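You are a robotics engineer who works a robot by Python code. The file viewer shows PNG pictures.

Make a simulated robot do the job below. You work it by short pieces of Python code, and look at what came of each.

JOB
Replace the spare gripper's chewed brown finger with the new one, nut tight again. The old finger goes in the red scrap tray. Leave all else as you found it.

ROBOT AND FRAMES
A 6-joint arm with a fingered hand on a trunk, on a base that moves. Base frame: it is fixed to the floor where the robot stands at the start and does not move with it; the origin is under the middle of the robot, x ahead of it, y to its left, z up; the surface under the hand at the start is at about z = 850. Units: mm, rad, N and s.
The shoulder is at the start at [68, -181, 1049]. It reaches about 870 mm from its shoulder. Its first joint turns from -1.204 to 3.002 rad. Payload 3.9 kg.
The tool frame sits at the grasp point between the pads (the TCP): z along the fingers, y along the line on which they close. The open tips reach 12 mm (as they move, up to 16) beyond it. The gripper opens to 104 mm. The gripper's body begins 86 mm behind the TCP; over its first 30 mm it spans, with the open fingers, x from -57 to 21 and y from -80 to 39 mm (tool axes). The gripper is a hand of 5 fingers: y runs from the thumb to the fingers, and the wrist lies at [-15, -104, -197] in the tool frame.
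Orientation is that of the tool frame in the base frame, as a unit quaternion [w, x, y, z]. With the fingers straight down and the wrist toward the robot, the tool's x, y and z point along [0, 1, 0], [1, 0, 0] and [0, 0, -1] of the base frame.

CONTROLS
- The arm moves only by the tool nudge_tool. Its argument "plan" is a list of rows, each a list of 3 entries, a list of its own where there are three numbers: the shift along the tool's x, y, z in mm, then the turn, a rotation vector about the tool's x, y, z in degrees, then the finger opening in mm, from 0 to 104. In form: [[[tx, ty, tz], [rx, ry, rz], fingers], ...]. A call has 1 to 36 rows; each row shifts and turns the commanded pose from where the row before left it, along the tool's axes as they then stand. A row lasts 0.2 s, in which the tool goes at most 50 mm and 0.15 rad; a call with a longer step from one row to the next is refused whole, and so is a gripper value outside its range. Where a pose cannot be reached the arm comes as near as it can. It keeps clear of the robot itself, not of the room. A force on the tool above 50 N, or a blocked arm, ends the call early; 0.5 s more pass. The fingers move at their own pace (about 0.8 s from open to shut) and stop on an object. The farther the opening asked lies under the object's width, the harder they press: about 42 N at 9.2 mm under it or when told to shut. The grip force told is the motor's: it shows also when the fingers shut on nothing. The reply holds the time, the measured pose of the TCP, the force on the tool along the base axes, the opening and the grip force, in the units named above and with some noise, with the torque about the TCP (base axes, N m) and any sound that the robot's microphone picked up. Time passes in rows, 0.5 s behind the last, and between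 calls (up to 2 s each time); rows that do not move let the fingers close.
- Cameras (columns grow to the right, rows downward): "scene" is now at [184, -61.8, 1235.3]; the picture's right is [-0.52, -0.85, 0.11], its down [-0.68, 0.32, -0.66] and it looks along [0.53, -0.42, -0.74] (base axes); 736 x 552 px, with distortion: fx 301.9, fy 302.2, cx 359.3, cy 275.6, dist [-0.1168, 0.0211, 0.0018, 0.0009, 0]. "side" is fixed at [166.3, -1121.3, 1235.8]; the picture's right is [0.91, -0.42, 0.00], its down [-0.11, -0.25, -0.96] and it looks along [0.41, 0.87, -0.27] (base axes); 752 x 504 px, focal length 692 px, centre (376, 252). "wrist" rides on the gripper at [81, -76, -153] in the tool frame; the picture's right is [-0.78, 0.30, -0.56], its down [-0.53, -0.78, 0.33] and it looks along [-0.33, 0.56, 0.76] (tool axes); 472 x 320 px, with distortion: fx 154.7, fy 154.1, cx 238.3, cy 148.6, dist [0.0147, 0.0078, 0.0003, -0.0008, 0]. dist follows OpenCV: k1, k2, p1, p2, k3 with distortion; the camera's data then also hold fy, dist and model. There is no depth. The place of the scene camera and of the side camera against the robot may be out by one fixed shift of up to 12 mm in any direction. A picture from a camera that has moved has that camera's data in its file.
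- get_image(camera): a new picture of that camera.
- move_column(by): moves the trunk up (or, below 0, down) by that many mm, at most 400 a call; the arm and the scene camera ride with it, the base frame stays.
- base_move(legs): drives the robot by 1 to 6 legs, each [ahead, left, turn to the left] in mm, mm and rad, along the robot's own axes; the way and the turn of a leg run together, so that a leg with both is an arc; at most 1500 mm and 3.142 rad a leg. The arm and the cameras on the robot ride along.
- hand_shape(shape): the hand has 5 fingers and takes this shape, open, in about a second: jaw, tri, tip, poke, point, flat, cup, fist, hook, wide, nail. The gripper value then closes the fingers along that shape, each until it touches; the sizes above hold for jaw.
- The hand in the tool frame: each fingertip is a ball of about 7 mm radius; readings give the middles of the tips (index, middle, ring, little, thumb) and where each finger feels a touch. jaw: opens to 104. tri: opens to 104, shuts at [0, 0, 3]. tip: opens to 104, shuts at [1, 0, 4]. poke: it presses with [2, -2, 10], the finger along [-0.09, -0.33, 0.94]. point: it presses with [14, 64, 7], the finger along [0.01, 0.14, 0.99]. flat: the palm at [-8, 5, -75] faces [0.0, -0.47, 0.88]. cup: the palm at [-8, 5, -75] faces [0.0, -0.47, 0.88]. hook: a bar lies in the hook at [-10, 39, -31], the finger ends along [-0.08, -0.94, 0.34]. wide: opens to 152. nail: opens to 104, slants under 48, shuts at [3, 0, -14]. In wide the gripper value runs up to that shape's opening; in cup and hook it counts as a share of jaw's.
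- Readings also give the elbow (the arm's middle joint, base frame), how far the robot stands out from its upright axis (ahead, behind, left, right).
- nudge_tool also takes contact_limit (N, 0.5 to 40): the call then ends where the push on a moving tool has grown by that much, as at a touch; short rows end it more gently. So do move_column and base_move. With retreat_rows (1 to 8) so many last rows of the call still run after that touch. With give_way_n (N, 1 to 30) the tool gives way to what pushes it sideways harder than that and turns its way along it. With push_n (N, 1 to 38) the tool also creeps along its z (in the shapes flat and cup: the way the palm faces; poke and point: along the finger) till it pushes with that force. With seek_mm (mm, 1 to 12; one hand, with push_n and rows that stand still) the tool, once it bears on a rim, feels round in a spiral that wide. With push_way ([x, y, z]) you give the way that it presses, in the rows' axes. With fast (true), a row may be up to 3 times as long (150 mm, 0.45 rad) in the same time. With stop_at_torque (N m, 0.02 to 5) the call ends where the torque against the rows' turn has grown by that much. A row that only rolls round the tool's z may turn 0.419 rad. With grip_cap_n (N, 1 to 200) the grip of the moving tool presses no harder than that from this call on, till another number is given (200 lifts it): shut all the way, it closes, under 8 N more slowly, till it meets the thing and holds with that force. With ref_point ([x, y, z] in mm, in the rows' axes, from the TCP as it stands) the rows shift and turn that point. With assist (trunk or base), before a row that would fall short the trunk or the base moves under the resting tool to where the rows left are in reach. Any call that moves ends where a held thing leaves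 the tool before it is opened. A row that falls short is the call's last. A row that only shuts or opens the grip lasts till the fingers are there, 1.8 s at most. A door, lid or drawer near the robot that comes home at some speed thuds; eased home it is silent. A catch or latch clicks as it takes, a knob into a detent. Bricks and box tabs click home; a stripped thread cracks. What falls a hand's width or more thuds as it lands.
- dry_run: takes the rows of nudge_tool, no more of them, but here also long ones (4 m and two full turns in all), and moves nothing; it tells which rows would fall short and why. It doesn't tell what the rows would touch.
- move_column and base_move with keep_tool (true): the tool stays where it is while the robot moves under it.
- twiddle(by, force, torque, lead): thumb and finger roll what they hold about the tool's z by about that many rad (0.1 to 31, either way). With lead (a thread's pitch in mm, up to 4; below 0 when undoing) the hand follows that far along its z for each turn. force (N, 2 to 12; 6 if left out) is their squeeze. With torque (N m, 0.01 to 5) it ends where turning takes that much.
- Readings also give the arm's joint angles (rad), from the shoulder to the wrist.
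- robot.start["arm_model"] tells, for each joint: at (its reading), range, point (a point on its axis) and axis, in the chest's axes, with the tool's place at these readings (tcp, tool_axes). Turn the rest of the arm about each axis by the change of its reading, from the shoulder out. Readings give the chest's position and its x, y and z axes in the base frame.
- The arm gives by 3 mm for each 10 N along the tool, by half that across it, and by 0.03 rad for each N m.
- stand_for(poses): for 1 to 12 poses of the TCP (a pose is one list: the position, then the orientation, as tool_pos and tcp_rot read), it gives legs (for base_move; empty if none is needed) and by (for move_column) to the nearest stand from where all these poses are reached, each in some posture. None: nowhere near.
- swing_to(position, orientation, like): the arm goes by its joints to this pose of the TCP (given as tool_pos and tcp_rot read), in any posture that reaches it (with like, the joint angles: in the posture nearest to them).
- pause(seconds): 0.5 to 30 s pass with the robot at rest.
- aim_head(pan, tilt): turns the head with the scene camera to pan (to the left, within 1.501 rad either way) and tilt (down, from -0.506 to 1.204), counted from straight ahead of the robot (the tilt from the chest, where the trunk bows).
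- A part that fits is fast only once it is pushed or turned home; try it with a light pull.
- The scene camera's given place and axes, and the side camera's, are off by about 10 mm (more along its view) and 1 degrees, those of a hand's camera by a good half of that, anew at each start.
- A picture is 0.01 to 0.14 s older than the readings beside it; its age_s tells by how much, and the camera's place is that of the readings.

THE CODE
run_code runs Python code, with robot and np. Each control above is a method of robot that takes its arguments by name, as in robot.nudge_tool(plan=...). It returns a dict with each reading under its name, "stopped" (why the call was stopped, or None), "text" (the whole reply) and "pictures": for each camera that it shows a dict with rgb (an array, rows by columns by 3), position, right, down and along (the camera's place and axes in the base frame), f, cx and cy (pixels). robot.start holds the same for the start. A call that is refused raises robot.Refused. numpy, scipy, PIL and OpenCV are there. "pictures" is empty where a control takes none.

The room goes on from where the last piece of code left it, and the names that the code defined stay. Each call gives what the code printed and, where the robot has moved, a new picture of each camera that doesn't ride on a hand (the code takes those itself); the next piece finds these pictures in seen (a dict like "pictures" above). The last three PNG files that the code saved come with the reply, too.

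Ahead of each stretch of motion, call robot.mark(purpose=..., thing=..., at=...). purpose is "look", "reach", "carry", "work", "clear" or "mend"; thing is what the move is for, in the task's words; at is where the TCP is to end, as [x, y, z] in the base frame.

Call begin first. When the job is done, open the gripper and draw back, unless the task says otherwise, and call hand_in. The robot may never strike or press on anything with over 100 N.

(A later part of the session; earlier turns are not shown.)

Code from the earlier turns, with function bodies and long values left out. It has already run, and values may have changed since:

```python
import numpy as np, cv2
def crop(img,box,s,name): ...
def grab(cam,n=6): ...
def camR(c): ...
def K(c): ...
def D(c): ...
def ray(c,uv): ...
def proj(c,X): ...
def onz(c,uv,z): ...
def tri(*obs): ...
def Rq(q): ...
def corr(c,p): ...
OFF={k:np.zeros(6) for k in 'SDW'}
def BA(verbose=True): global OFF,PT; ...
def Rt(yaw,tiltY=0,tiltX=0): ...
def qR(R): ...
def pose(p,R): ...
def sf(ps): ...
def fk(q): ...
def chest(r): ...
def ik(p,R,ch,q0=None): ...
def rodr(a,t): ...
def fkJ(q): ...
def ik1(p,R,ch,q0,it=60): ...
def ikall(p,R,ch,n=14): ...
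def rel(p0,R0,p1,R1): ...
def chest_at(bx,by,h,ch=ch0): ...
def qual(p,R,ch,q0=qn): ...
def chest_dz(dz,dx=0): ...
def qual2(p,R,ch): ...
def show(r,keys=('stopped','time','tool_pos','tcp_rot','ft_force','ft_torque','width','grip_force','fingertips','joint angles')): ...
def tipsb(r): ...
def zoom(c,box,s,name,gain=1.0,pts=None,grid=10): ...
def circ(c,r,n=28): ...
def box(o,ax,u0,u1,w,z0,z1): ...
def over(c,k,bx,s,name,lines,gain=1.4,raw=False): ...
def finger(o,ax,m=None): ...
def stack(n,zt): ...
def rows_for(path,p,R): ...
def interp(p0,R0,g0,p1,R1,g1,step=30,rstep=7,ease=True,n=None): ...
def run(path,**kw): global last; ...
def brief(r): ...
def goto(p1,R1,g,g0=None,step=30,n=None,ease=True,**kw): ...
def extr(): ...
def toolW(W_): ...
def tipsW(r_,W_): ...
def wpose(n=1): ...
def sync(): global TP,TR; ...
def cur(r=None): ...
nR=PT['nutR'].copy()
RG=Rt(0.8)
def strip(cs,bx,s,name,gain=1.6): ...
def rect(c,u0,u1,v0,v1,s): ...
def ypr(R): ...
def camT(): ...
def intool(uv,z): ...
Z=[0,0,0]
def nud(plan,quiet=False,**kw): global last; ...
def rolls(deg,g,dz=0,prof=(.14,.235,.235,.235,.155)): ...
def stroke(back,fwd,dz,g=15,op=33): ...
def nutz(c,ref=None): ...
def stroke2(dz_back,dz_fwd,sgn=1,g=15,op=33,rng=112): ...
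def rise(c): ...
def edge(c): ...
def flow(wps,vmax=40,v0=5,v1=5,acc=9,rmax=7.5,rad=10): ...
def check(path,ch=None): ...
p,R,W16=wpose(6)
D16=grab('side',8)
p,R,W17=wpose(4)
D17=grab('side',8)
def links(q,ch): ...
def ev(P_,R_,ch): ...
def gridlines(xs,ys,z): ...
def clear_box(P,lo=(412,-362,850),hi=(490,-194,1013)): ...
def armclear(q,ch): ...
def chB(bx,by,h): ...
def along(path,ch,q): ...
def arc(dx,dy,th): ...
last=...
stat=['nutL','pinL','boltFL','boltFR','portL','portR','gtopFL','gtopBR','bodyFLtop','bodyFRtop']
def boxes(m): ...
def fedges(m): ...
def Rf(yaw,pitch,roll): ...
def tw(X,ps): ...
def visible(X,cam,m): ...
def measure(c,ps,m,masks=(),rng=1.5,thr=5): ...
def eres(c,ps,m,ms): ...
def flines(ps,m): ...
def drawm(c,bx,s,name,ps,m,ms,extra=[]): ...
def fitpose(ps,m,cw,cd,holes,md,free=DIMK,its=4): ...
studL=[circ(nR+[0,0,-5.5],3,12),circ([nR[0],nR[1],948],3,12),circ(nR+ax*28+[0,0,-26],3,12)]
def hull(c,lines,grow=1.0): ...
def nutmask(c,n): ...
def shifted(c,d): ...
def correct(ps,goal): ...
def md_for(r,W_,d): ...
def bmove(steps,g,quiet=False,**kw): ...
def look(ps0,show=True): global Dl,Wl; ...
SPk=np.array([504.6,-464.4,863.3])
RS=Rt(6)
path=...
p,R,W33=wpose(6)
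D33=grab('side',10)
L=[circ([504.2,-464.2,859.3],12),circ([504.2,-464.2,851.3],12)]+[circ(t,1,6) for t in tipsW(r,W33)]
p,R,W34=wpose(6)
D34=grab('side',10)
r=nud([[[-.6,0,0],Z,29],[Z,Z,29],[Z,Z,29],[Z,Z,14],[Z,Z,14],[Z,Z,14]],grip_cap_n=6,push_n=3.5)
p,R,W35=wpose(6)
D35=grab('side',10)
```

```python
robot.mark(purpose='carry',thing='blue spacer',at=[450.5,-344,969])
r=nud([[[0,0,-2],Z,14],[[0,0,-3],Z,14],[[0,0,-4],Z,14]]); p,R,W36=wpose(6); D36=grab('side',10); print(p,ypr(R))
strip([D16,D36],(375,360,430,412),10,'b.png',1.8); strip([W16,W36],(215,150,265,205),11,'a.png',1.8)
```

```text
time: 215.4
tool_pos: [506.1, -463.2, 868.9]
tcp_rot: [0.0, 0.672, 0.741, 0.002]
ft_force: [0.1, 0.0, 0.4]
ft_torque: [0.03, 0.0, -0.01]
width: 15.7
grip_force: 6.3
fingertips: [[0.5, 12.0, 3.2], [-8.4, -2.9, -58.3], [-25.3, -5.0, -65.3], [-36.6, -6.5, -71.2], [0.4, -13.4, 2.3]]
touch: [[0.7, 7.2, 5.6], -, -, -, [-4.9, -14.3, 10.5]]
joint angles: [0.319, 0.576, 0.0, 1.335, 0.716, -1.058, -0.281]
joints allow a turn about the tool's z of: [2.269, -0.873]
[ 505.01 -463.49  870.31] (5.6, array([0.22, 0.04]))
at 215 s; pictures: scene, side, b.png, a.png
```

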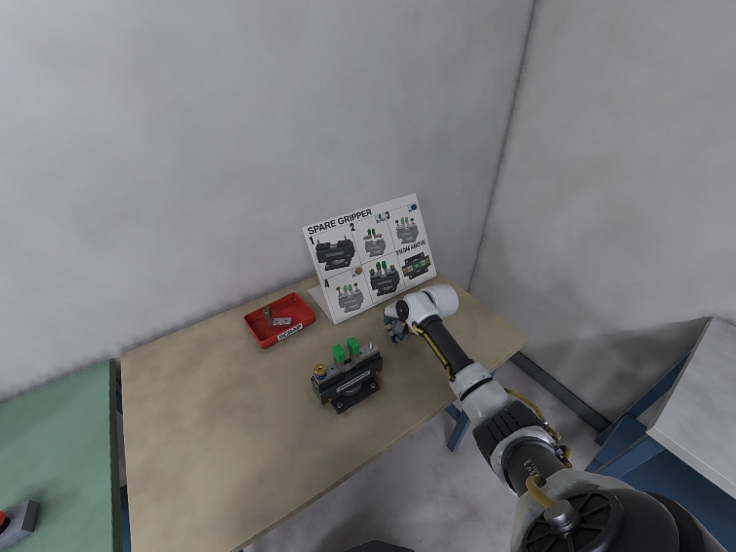

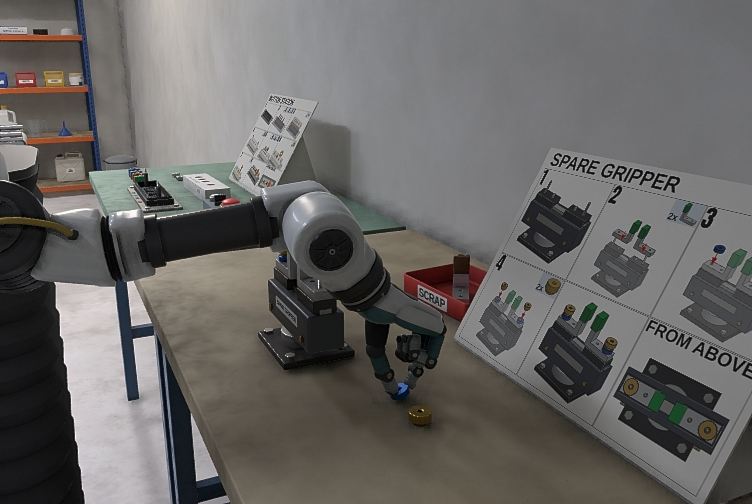

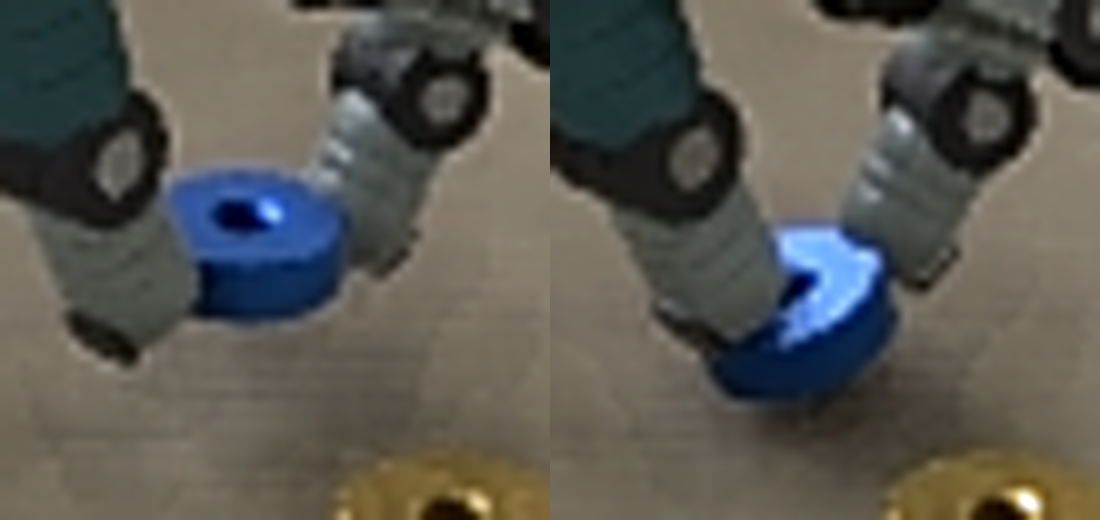

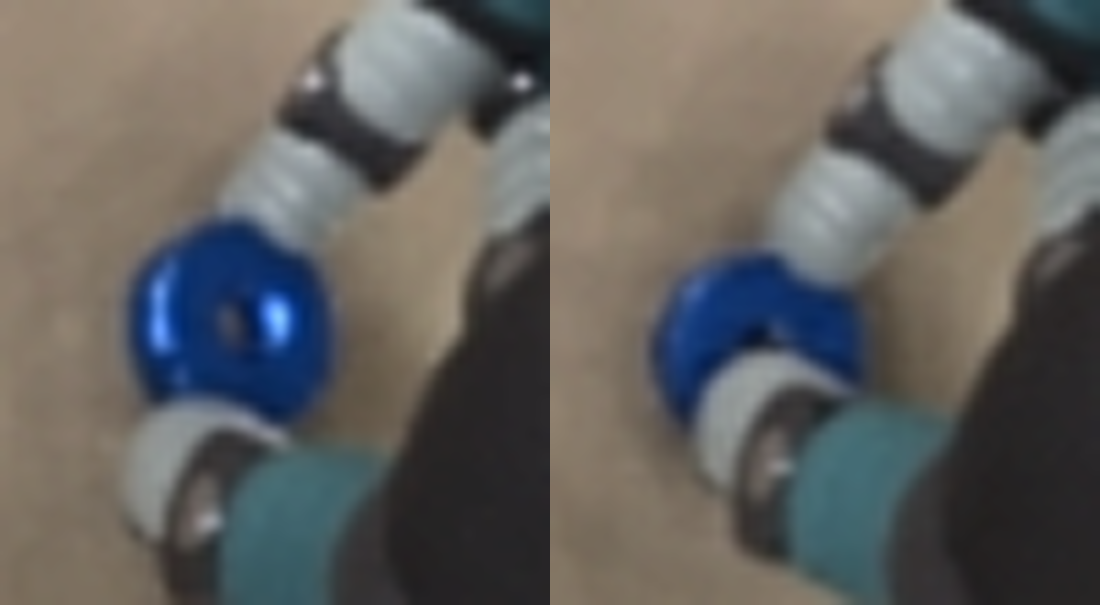

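```python
robot.mark(purpose='mend',thing='blue spacer',at=[504.5,-464,866])
r=nud([[[0,0,1.5],Z,22],[Z,Z,34]],quiet=True)
r=robot.hand_shape(shape='nail'); last=r; brief(r)
r=nud([[Z,Z,36]]); p,R,W37=wpose(6); D37=grab('side',10); print(p,ypr(R),tipsW(r,W37)[[0,4]])
L=[circ([504.2,-464.2,859.3],12),circ([504.2,-464.2,851.3],12)]+[circ(t,1,6) for t in tipsW(r,W37)]
over(W37,'W',(210,145,280,210),12,'a.png',L,1.6); over(D37,'D',(360,340,445,415),12,'b.png',L,1.6)
```

```text
217.0 None [506.5, -462.1, 867.1] 5.6 F [0.5, -0.1, -0.4] None T [0.0, 0.01, 0.02] w 33.6 0.0 []
time: 217.9
tool_pos: [506.6, -462.2, 867.2]
tcp_rot: [0.0, 0.672, 0.741, 0.002]
ft_force: [0.7, 0.1, 0.3]
ft_torque: [0.01, -0.03, 0.03]
width: 99.0
grip_force: 0.1
fingertips: [[0.0, 58.6, 2.1], [-8.7, -2.4, -46.7], [-25.2, -7.3, -56.2], [-36.2, -7.8, -62.6], [0.1, -58.9, 1.9]]
joint angles: [0.318, 0.574, 0.0, 1.332, 0.716, -1.054, -0.283]
time: 219.8
tool_pos: [506.5, -462.2, 867.2]
tcp_rot: [0.0, 0.672, 0.741, 0.002]
ft_force: [0.4, 0.7, 0.2]
mean force: [0.09, -0.31, 0.01]
ft_torque: [-0.01, 0.04, 0.0]
width: 35.4
grip_force: 0.1
fingertips: [[1.6, 24.0, -15.6], [-9.0, -3.9, -48.0], [-25.2, -7.3, -56.2], [-36.2, -7.8, -62.6], [1.1, -26.4, -14.7]]
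joint angles: [0.318, 0.574, 0.0, 1.332, 0.716, -1.054, -0.283]
joints allow a turn about the tool's z of: [2.269, -0.873]
[ 506.16 -463.27  867.52] (5.7, array([ 0.11, -0.02])) [[ 529.86 -459.31  883.16]
 [ 479.76 -464.78  882.17]]
at 220 s; pictures: scene, side, a.png, b.png
```

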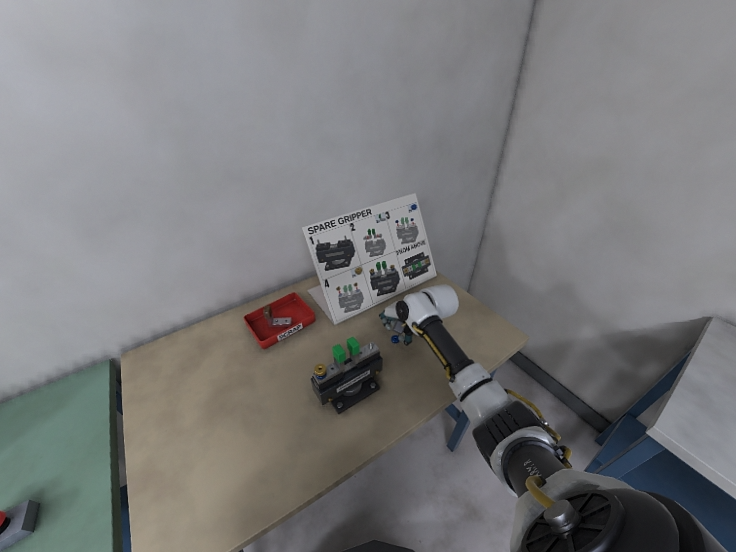

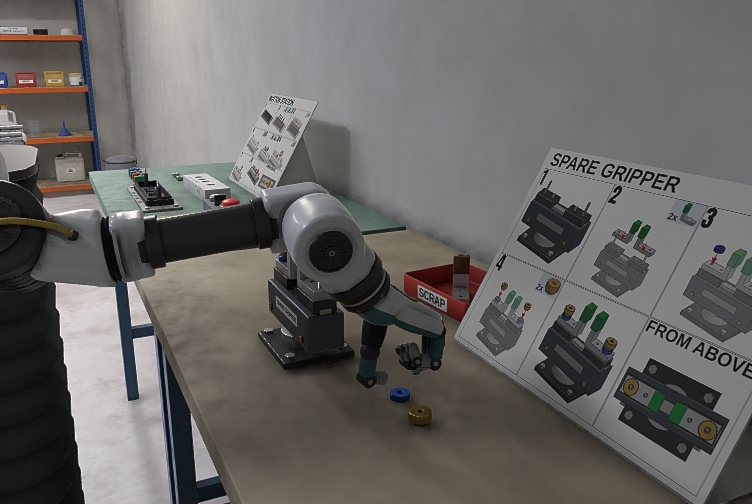

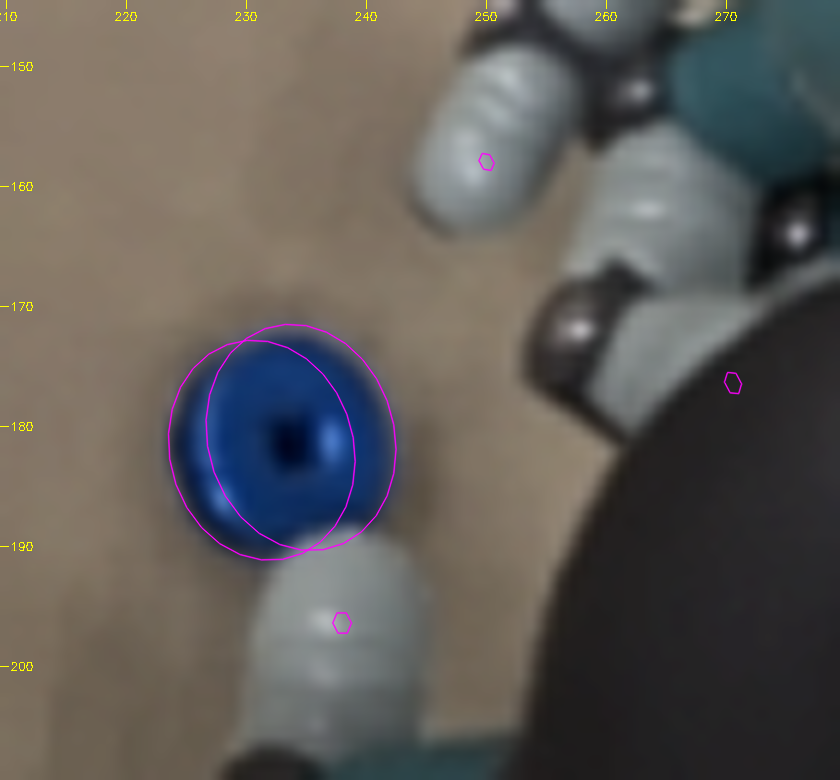

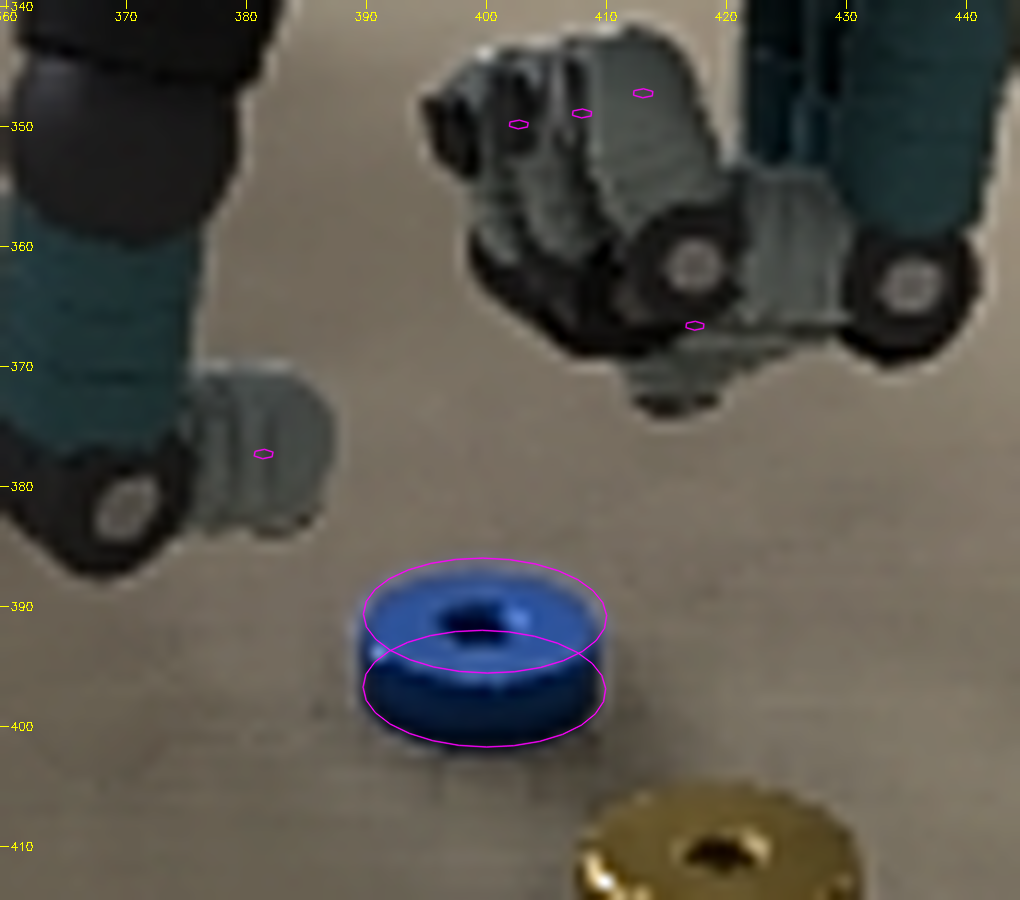

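```python
r=goto([504.6,-466.9,849.5],RS,36,n=4); p,R=cur(); print(p)
r=nud([[Z,Z,36]]*4,push_n=3)
p,R,W38=wpose(6); D38=grab('side',10); print(p,ypr(R),tipsW(r,W38)[[0,4]])
L=[circ([503.3,-465.3,859.3],12),circ([503.3,-465.3,851.3],12)]+[circ(t,1,6) for t in tipsW(r,W38)]
over(W38,'W',(210,145,280,210),12,'a.png',L,1.6); over(D38,'D',(360,355,445,425),12,'b.png',L,1.6)
```

```text
time: 221.1
tool_pos: [504.3, -465.9, 848.8]
tcp_rot: [0.0, 0.668, 0.744, -0.002]
ft_force: [0.5, -0.2, 0.9]
ft_torque: [0.02, 0.01, 0.02]
width: 34.9
grip_force: 0.1
fingertips: [[1.7, 25.1, -14.0], [-9.0, -3.1, -47.2], [-25.2, -7.3, -56.2], [-36.2, -7.8, -62.6], [1.7, -24.2, -14.8]]
joint angles: [0.33, 0.559, 0.0, 1.267, 0.717, -1.019, -0.335]
joints allow a turn about the tool's z of: [2.094, -0.698]
[ 503.45 -466.89  851.45]
time: 222.2
tool_pos: [504.2, -466.3, 844.3]
tcp_rot: [0.001, 0.668, 0.744, -0.002]
ft_force: [-0.1, -0.2, -0.8]
mean force: [0.06, -0.08, 0.18]
ft_torque: [0.02, 0.01, 0.04]
width: 34.9
grip_force: 0.0
fingertips: [[1.7, 25.1, -14.0], [-9.0, -3.1, -47.2], [-25.2, -7.3, -56.2], [-36.2, -7.8, -62.6], [1.7, -24.2, -14.8]]
joint angles: [0.332, 0.552, 0.0, 1.25, 0.719, -1.007, -0.347]
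joints allow a turn about the tool's z of: [2.094, -0.698]
[ 504.1  -467.73  845.12] (6.2, array([-0.16, -0.4 ])) [[ 528.9  -463.22  859.02]
 [ 479.9  -468.57  859.99]]
at 222 s; pictures: scene, side, a.png, b.png
```

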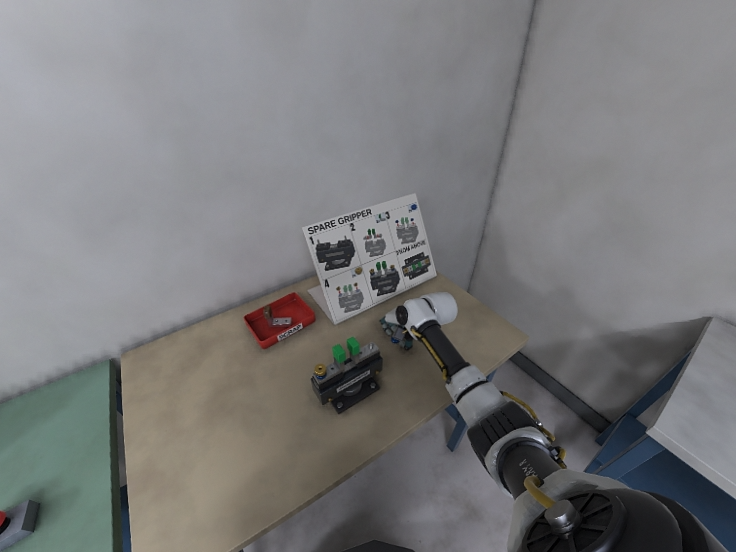

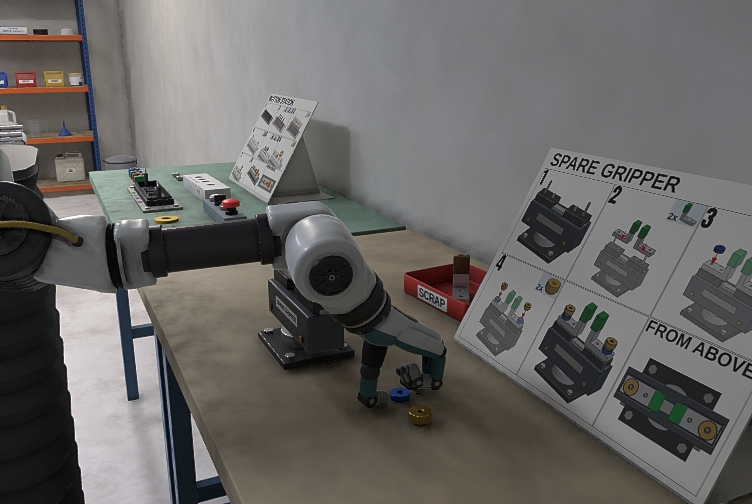

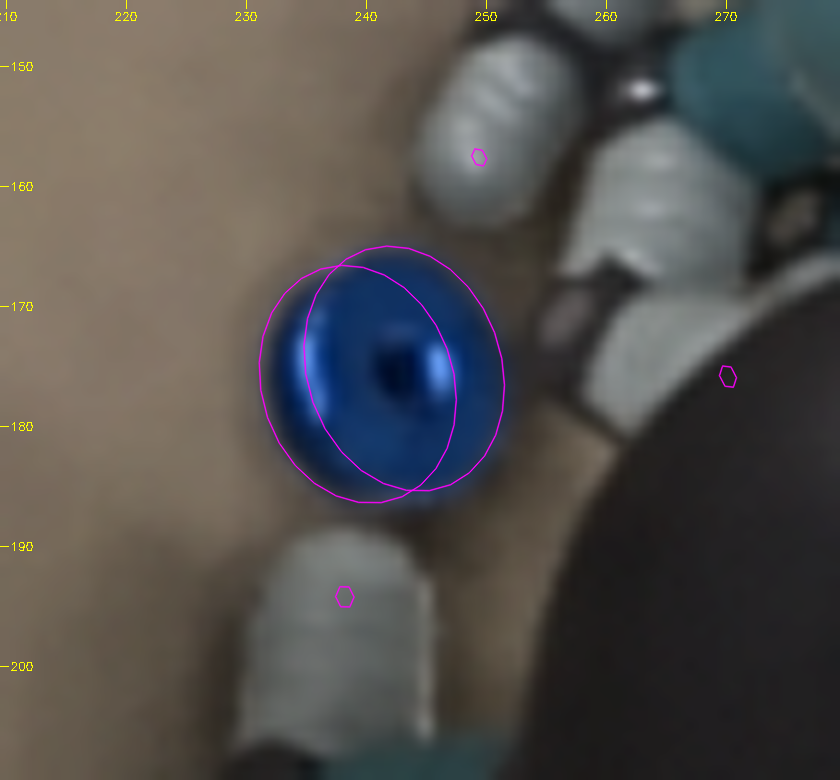

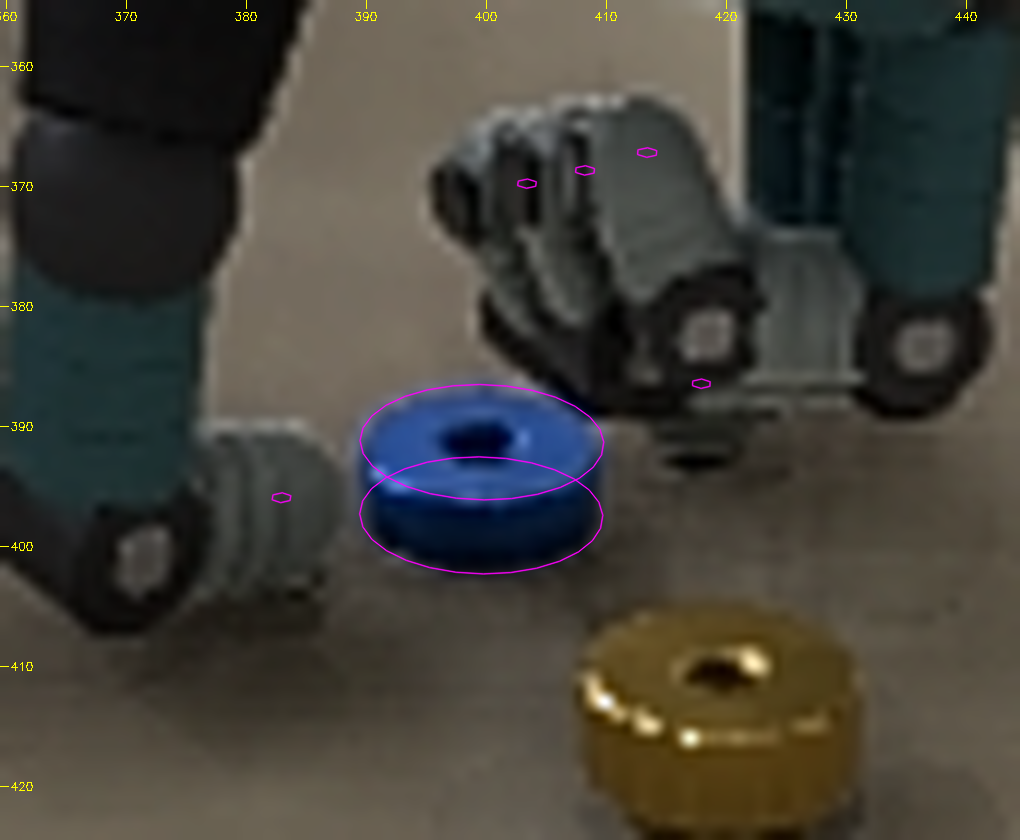

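```python
r=nud([[Z,Z,36]]*4+[[Z,Z,0]]*3,push_n=3,grip_cap_n=5)
p,R,W39=wpose(6); D39=grab('side',10); print(p,ypr(R),tipsW(r,W39)[[0,4]])
zoom(W39,(210,145,280,210),12,'a.png',1.8); zoom(D39,(360,355,445,425),12,'b.png',1.8)
```

```text
time: 224.2
tool_pos: [503.8, -467.2, 844.2]
tcp_rot: [-0.001, 0.668, 0.744, -0.003]
ft_force: [1.9, 0.3, 2.7]
mean force: [0.48, -0.14, 2.56]
ft_torque: [0.03, -0.03, -0.01]
width: 19.7
grip_force: 4.9
fingertips: [[3.2, 15.2, -13.8], [-9.0, -3.1, -47.2], [-25.2, -7.3, -56.2], [-36.2, -7.8, -62.6], [2.0, -18.7, -14.9]]
touch: [[4.3, 12.6, -8.6], -, -, -, [2.0, -12.7, -14.0]]
joint angles: [0.337, 0.552, 0.0, 1.239, 0.726, -1.005, -0.354]
joints allow a turn about the tool's z of: [2.094, -0.698]
[ 504.16 -467.33  842.96] (6.2, array([-0.17, -0.05])) [[ 518.97 -462.5   856.71]
 [ 485.4  -467.33  857.91]]
at 224 s; pictures: scene, side, a.png, b.png
```

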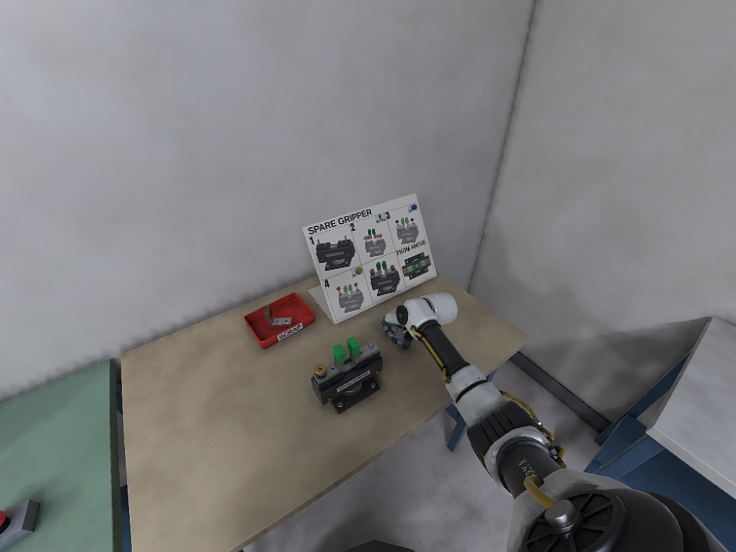

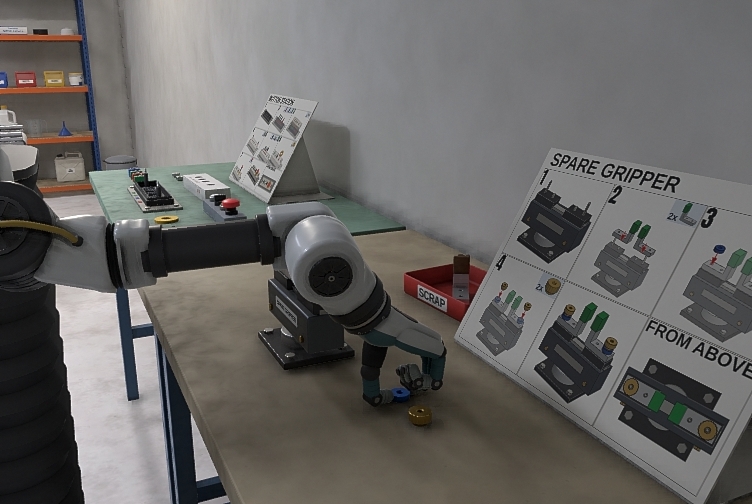

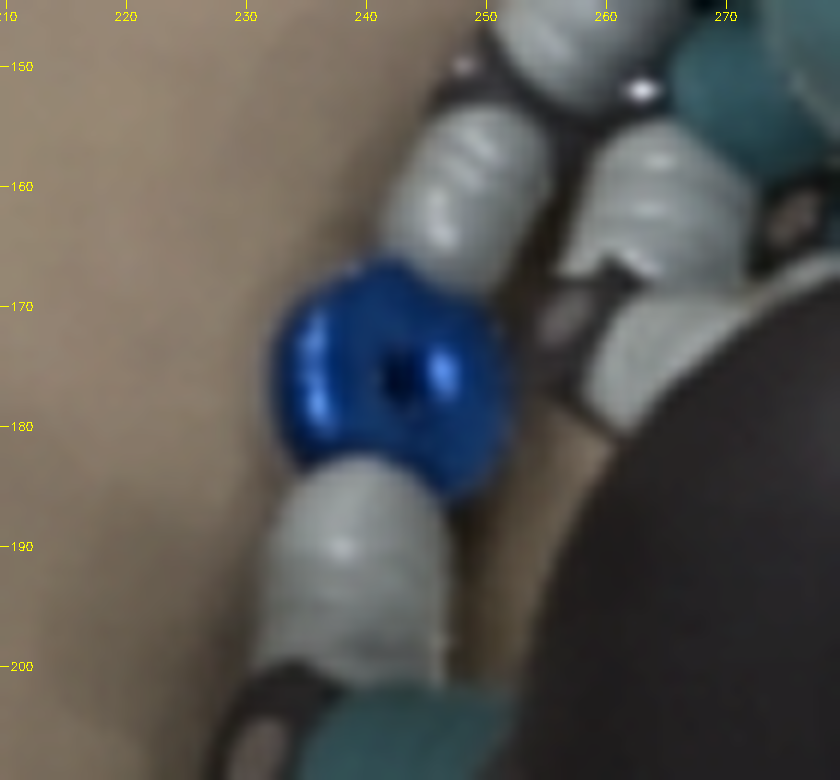

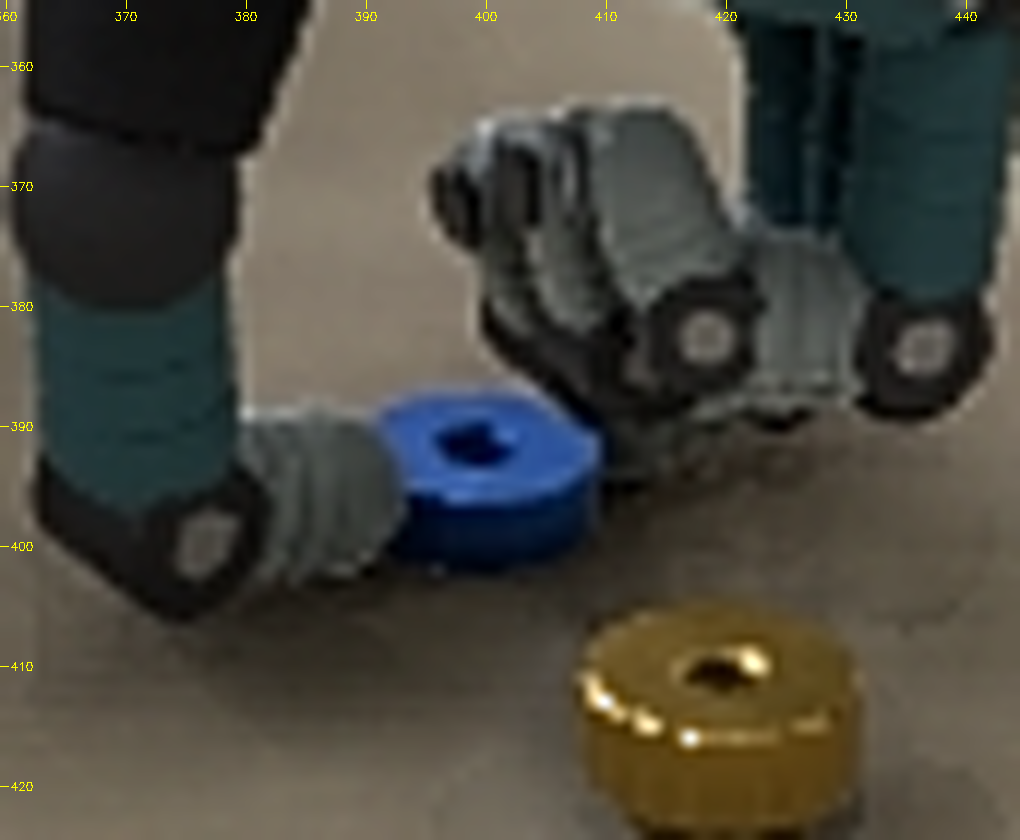

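```python
robot.mark(purpose='carry',thing='blue spacer',at=[450.5,-346,953])
r=nud([[[0,0,-4],Z,0],[[0,0,-8],Z,0]])
p,R,W40=wpose(6); D40=grab('side',10); print(p,ypr(R),tipsW(r,W40)[[0,4]])
strip([W39,W40],(220,150,270,205),11,'a.png',1.8); zoom(D40,(360,345,445,415),12,'b.png',1.8)
```

```text
time: 225.1
tool_pos: [503.2, -466.4, 852.6]
tcp_rot: [-0.002, 0.668, 0.744, -0.003]
ft_force: [0.4, 0.5, 0.4]
ft_torque: [0.01, 0.0, 0.03]
width: 18.0
grip_force: 5.2
fingertips: [[3.2, 15.2, -13.8], [-8.7, -2.8, -55.9], [-25.3, -6.6, -63.7], [-35.5, -6.5, -69.1], [3.2, -17.3, -14.7]]
touch: [[1.4, 11.7, -12.3], -, -, -, [2.6, -11.2, -13.3]]
joint angles: [0.328, 0.564, 0.0, 1.279, 0.724, -1.035, -0.326]
joints allow a turn about the tool's z of: [2.094, -0.698]
[ 503.24 -466.68  854.  ] (6.2, array([-0.35, -0.06])) [[ 518.09 -461.84  867.7 ]
 [ 485.79 -465.35  868.81]]
at 225 s; pictures: scene, side, a.png, b.png
```

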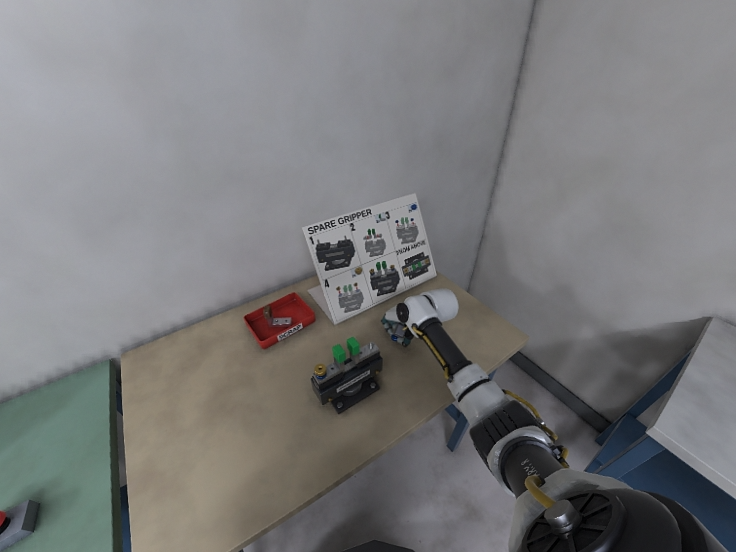

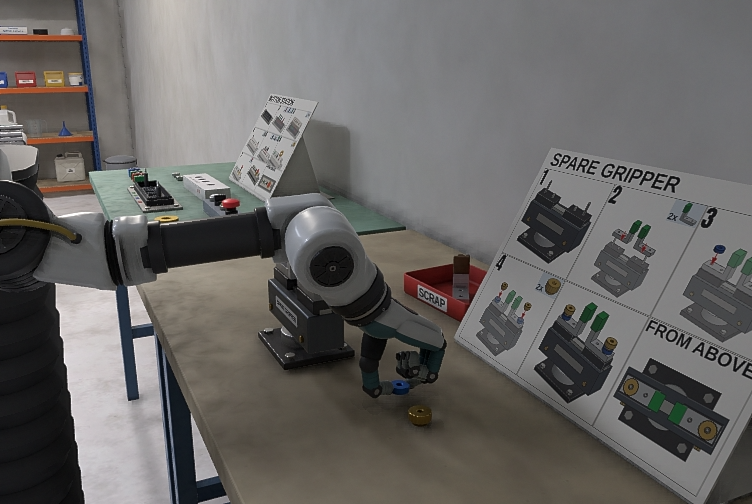

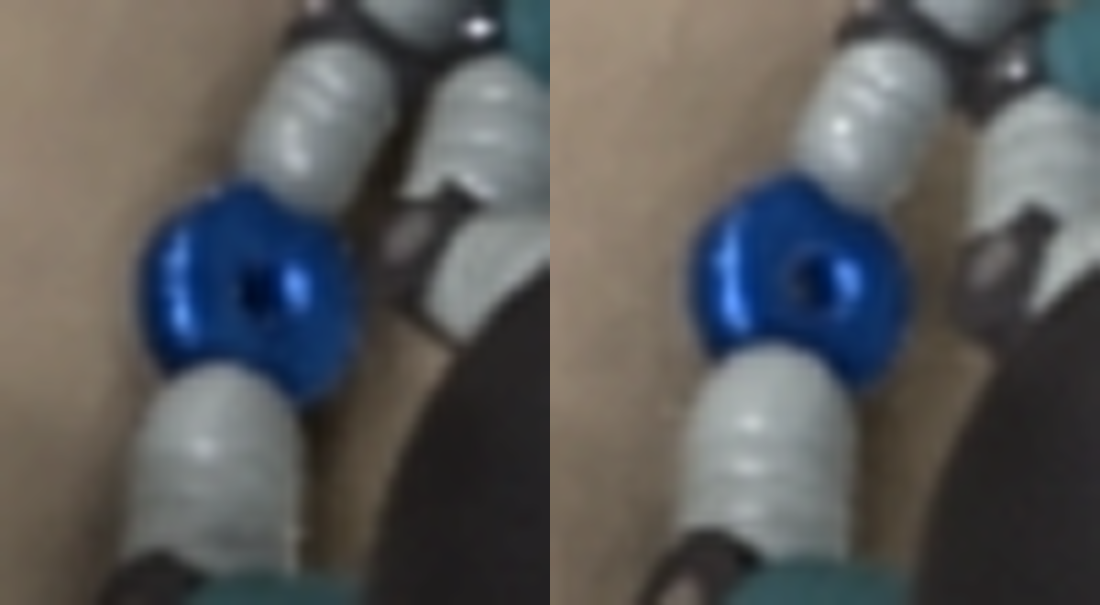

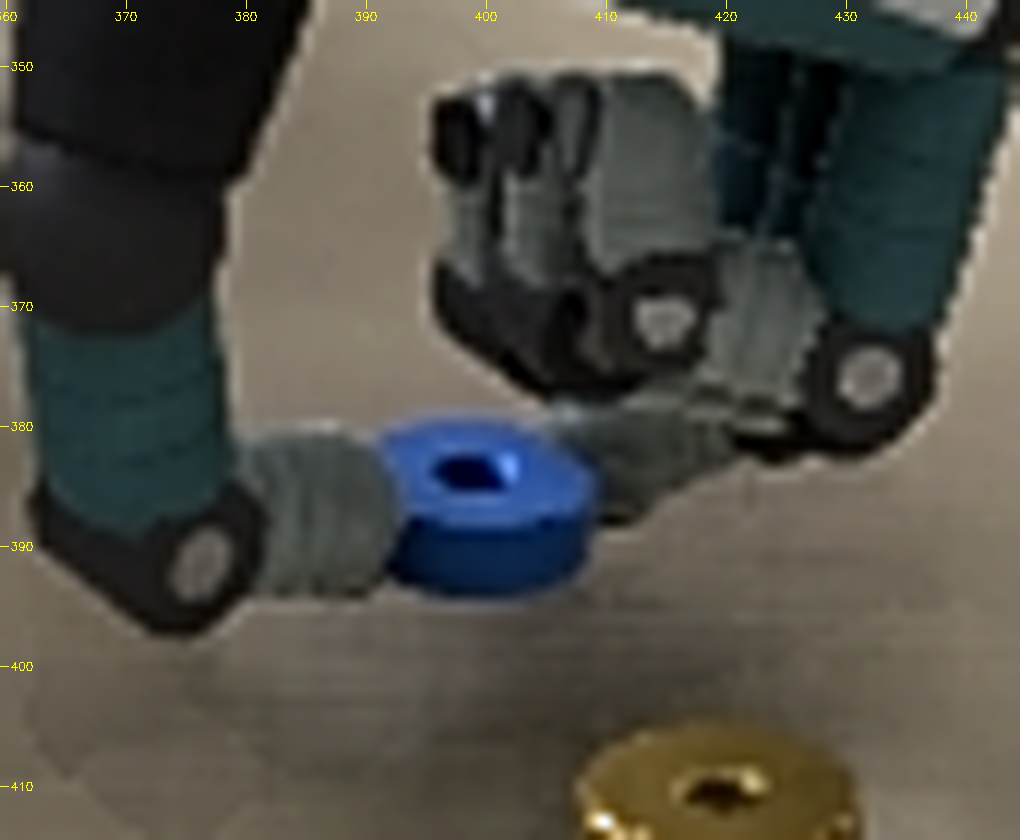

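```python
st=intool((243.6,175.2),-14.5); print(st)
tgt=np.array([nR[0],nR[1],989.])-RG@st; print(tgt)
p,R=cur()
path=flow([(p,R,0),(p+[0,0,50],R,0),([470,-405,990],Rt(3),0),(tgt+[0,0,14],RG,0),(tgt,RG,0)],v0=6,v1=3,acc=6,vmax=30,rad=7)
print(along(path,chest(last),np.array(last['joint angles']))[0]); print(np.array([a[0] for a in path]))
print([round(clear_box(a[0]+a[1]@[81,-76,-153],(435,-305,850),(465,-194,1013))) for a in path])
r=run(path); p,R,W41=wpose(8); D41=grab('side',10); print(p,ypr(R),tipsW(r,W41)[[0,4]])
c41=corr(W41,OFF['W'])
L=[circ([nR[0],nR[1],989],12),circ([nR[0],nR[1],981],12),circ([nR[0],nR[1],989],3.7)]+studL[:1]
over(W41,'W',(215,150,270,205),16,'a.png',L,1.8); over(D41,'D',(290,245,350,300),16,'b.png',L,1.6); zoom(W41,(100,95,230,225),7,'c.png',1.4,pts=proj(c41,[PT[n] for n in stat]))
```

```text
[  2.26  -0.89 -14.5 ]
[ 451.37 -346.23  974.5 ]
[ 0.04 66.03  0.5  -2.62]
[[ 503.24 -466.68  862.8 ]
 [ 503.24 -466.68  877.17]
 [ 503.06 -466.35  896.96]
 [ 497.66 -456.33  918.42]
 [ 489.02 -440.29  940.79]
 [ 480.36 -424.22  963.2 ]
 [ 471.7  -407.83  984.94]
 [ 463.48 -384.42  989.47]
 [ 456.87 -363.59  988.93]
 [ 452.53 -349.9   986.65]
 [ 451.47 -346.56  979.35]
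 [ 451.37 -346.23  974.5 ]]
[91, 92, 98, 100, 105, 118, 135, 139, 141, 140, 134, 130]
time: 228.0
tool_pos: [453.2, -346.8, 974.3]
tcp_rot: [0.0, 0.702, 0.713, 0.002]
ft_force: [-0.2, -0.6, -0.9]
ft_torque: [0.03, 0.0, 0.0]
width: 17.9
grip_force: 5.5
fingertips: [[3.2, 15.2, -13.8], [-9.2, -3.4, -56.9], [-26.2, -6.3, -63.8], [-37.4, -5.7, -68.8], [2.1, -17.0, -14.7]]
touch: [[2.0, 11.0, -12.2], -, -, -, [3.1, -10.8, -15.6]]
joint angles: [0.134, 0.506, 0.0, 2.012, 0.459, -1.445, 0.182]
joints allow a turn about the tool's z of: [1.745, -1.571]
[ 451.45 -346.23  975.6 ] (1.0, array([0.05, 0.08])) [[ 466.58 -342.79  989.42]
 [ 434.4  -344.43  990.29]]
at 228 s; pictures: scene, side, a.png, b.png, c.png
```

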